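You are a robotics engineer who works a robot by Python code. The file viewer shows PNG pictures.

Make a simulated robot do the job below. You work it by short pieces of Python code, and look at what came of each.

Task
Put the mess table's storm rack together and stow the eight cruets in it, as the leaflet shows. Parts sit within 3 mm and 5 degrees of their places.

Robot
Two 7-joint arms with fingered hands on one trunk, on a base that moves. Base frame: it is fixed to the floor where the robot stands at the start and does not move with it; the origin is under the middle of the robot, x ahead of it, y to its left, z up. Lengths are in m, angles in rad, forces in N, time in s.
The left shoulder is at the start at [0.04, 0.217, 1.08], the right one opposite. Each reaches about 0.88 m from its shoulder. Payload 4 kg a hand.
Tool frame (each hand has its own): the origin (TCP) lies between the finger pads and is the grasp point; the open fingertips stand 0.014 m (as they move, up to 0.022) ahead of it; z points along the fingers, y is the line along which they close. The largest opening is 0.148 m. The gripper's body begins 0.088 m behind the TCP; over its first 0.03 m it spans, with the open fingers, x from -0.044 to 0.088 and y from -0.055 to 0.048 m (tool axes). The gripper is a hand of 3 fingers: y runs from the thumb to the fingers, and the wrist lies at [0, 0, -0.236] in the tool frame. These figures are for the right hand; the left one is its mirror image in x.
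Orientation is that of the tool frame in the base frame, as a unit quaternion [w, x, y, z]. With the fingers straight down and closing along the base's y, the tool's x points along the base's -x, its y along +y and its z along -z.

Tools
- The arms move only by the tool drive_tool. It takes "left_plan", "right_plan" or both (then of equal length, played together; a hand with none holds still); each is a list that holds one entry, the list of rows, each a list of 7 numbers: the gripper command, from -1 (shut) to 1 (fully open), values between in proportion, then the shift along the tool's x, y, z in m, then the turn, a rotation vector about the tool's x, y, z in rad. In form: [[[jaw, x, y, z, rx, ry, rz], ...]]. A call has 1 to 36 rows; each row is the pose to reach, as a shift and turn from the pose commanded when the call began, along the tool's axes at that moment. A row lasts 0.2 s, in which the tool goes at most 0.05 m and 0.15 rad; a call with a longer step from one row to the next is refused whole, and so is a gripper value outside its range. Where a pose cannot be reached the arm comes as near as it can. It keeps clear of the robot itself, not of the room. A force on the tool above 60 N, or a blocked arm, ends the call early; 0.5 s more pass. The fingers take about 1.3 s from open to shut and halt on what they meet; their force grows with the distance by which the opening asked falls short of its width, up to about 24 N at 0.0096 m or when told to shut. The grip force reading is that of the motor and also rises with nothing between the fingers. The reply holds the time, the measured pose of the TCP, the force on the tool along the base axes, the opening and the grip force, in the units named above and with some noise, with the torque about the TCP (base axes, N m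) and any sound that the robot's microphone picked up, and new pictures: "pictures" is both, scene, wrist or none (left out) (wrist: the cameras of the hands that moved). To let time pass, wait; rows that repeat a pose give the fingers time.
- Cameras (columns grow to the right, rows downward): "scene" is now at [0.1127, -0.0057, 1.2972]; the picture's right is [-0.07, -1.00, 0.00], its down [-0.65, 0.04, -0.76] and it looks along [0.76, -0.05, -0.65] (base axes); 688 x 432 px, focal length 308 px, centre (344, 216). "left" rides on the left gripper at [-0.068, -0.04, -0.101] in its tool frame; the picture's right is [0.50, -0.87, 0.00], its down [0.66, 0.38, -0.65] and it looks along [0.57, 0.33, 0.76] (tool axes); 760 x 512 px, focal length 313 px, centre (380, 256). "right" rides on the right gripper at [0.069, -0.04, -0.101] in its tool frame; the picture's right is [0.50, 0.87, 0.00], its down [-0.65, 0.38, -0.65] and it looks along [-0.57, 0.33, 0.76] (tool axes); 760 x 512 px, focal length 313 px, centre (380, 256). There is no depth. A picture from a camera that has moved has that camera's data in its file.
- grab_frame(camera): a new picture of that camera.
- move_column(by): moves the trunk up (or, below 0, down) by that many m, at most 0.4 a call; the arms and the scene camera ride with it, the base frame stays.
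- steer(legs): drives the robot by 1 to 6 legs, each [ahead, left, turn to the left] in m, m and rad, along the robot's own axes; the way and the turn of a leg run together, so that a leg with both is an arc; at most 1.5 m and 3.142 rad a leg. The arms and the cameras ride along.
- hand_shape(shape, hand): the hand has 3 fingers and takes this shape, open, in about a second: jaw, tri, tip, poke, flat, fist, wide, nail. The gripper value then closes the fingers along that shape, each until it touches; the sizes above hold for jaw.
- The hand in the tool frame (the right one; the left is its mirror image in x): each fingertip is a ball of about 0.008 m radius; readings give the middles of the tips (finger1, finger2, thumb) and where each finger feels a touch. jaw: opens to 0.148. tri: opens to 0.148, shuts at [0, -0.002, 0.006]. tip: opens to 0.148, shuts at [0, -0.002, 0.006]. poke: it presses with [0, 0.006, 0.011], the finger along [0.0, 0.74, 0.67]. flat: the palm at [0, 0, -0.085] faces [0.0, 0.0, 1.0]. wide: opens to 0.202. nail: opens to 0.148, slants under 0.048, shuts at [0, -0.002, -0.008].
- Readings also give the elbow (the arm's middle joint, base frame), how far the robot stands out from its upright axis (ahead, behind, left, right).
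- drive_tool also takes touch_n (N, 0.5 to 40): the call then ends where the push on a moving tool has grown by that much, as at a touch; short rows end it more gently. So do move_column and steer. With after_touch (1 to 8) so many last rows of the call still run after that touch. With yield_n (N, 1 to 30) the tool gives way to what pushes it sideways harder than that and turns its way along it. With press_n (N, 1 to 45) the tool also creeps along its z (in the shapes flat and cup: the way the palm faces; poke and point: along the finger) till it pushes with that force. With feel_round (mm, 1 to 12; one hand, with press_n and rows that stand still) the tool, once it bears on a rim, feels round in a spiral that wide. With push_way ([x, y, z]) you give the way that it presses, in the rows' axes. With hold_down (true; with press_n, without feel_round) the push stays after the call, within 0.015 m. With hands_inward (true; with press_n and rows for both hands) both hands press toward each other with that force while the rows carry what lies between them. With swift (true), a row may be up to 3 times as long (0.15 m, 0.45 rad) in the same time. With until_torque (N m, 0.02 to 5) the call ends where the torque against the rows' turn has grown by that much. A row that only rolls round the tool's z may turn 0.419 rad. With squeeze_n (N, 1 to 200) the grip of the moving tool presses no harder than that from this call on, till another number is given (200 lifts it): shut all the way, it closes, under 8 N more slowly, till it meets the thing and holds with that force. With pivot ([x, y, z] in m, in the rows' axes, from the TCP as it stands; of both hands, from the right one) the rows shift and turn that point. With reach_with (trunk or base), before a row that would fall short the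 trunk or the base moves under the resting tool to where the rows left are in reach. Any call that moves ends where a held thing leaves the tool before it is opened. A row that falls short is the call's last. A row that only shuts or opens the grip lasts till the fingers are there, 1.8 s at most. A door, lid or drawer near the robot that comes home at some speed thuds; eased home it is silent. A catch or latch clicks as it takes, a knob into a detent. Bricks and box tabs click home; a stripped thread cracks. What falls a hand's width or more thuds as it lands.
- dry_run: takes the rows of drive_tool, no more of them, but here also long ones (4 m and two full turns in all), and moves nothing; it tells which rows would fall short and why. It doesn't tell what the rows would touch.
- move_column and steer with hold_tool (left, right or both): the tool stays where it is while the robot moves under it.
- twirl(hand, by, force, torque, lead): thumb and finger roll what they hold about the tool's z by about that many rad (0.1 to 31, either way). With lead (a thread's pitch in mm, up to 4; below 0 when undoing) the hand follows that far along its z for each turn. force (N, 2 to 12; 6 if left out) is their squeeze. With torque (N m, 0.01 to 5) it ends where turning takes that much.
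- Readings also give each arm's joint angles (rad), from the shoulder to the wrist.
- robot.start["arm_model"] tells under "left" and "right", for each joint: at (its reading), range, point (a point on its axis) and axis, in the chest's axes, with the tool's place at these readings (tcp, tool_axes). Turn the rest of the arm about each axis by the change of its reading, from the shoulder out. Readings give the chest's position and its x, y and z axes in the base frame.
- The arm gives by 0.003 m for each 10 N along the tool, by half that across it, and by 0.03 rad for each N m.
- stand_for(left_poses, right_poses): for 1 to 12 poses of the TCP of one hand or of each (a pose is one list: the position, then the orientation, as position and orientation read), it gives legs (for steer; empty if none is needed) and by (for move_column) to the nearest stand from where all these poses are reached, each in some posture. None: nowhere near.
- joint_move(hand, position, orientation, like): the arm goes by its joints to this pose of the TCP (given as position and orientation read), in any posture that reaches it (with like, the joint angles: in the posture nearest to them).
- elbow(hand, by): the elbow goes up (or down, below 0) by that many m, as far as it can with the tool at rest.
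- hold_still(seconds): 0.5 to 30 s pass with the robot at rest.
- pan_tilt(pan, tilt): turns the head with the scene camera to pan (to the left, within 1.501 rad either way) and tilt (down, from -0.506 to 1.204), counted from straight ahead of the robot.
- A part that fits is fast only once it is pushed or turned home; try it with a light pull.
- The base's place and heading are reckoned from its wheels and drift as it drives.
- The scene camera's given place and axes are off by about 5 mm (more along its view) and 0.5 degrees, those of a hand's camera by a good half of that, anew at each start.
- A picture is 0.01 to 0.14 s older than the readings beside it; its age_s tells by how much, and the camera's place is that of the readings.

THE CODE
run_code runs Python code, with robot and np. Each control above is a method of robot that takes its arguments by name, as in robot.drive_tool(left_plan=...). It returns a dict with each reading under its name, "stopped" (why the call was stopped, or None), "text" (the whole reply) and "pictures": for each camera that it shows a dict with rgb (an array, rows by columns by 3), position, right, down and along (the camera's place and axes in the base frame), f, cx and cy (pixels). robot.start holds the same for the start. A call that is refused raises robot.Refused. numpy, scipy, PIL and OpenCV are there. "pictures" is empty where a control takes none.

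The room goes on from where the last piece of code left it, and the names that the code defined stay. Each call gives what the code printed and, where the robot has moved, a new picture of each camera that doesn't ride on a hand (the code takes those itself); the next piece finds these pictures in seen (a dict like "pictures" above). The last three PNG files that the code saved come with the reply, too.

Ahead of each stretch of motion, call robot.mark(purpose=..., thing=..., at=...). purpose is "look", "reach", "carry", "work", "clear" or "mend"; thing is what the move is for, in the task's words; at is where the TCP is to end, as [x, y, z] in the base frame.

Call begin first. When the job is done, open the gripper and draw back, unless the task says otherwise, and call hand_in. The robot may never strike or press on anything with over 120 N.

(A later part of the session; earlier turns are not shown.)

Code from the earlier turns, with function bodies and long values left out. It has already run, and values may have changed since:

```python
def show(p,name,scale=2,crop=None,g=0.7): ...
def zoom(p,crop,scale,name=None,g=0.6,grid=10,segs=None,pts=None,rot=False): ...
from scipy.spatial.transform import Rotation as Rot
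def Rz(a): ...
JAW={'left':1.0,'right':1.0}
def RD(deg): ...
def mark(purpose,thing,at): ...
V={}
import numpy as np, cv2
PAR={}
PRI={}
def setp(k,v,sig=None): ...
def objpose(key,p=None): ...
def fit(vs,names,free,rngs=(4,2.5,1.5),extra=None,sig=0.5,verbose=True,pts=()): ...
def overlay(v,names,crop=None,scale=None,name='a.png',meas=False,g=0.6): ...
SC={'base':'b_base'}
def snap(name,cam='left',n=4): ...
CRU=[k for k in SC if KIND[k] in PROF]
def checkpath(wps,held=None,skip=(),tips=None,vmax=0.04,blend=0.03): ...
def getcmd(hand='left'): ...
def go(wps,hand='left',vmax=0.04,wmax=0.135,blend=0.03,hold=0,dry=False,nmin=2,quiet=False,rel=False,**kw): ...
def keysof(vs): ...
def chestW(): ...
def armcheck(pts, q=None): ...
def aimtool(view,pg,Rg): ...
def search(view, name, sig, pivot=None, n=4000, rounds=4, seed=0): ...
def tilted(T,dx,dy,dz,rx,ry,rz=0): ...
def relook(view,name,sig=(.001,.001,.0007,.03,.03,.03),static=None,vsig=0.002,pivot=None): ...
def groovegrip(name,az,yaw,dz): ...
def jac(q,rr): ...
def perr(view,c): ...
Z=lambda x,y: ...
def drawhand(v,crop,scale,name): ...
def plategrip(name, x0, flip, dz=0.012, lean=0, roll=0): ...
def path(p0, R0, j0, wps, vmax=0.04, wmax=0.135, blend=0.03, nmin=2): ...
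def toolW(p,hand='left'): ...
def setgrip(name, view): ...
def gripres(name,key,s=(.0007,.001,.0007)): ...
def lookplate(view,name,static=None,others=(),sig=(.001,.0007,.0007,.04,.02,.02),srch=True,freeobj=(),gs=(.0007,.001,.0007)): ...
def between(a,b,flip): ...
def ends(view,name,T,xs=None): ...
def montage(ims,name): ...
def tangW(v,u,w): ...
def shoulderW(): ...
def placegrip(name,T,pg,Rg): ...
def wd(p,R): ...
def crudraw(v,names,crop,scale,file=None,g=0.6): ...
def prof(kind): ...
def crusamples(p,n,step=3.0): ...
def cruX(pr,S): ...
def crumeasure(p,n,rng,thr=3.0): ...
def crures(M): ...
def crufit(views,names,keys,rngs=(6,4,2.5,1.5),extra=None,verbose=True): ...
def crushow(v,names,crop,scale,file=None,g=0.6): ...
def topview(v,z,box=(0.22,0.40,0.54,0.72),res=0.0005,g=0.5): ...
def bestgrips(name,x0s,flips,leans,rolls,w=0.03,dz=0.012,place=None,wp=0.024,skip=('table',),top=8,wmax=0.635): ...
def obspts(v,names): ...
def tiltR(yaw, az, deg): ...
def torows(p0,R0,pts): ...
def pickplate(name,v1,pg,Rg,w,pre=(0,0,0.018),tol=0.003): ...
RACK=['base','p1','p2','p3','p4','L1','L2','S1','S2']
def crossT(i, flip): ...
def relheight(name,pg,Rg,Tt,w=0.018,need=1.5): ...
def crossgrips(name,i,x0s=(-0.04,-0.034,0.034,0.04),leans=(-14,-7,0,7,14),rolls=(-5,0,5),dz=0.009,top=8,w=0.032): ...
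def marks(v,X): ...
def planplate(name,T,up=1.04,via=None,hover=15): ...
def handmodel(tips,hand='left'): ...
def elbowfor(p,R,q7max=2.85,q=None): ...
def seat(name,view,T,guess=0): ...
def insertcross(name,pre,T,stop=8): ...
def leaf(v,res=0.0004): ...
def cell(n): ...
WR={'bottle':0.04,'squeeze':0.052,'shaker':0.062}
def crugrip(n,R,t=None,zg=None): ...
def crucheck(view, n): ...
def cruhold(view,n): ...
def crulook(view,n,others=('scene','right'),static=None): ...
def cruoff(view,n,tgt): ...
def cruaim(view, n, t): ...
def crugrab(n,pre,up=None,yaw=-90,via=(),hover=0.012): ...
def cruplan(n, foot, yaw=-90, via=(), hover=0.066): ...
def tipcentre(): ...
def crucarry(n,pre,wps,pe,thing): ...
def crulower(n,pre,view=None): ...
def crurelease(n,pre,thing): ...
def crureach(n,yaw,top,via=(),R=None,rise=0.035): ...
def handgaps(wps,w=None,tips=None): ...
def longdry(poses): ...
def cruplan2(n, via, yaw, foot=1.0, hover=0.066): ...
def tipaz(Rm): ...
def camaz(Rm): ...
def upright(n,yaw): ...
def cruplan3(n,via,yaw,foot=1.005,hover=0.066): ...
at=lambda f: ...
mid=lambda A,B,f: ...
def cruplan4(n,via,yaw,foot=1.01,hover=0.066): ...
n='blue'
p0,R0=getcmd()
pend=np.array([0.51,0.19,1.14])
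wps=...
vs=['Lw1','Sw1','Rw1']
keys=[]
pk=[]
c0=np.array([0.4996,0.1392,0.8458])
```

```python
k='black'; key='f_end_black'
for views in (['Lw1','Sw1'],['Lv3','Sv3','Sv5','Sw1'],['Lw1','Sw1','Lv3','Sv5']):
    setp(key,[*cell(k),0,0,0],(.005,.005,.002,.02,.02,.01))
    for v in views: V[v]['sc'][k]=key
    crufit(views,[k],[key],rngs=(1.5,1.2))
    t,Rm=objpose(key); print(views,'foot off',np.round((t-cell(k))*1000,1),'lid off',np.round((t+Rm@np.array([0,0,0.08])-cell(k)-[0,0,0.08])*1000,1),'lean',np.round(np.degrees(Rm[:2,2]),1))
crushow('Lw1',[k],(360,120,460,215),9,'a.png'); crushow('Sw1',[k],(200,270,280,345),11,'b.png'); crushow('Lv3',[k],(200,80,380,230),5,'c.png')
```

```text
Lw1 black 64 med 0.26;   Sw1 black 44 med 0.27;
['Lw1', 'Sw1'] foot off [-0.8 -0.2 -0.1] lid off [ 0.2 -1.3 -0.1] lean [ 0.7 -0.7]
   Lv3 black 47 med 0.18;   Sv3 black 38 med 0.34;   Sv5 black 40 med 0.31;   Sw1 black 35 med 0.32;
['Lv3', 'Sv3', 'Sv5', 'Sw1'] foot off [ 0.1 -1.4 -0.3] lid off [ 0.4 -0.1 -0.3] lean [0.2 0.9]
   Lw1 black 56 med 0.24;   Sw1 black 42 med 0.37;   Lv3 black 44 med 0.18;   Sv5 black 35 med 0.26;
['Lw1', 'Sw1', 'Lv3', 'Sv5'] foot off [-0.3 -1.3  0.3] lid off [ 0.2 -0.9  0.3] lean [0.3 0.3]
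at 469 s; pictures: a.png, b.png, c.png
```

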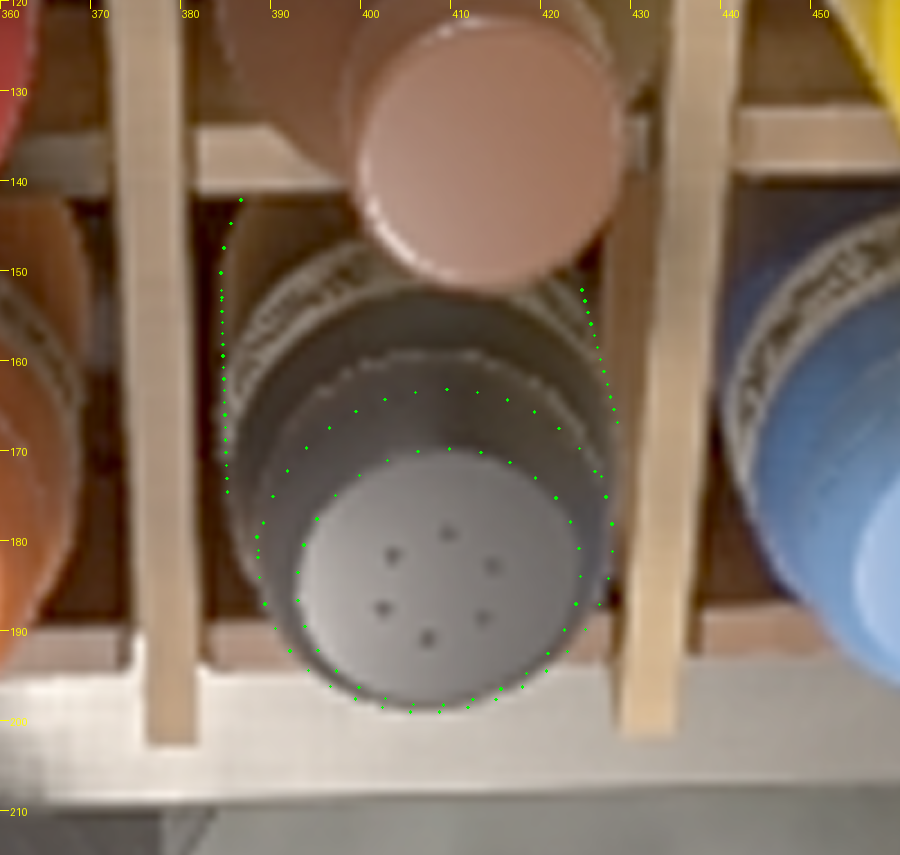

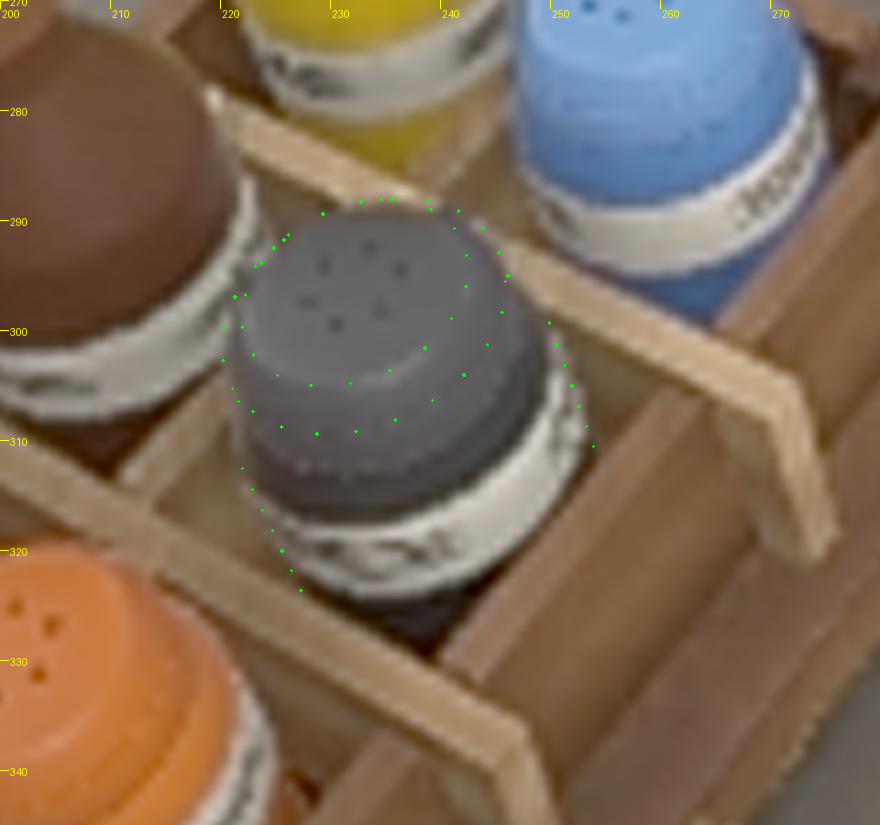

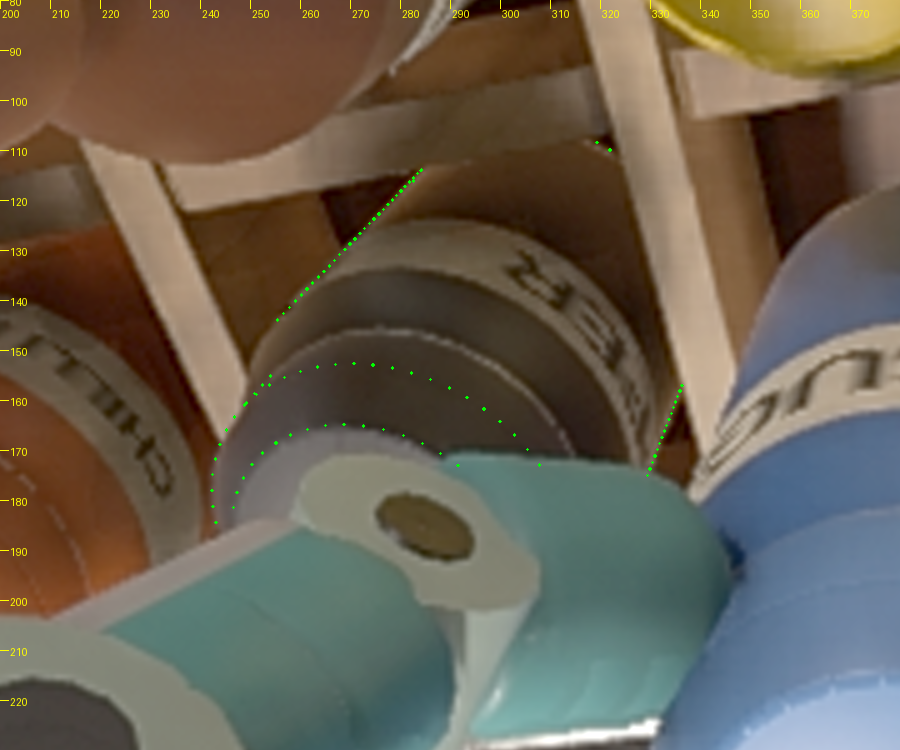

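Request:
hand_in()

```text
Handed in.
```

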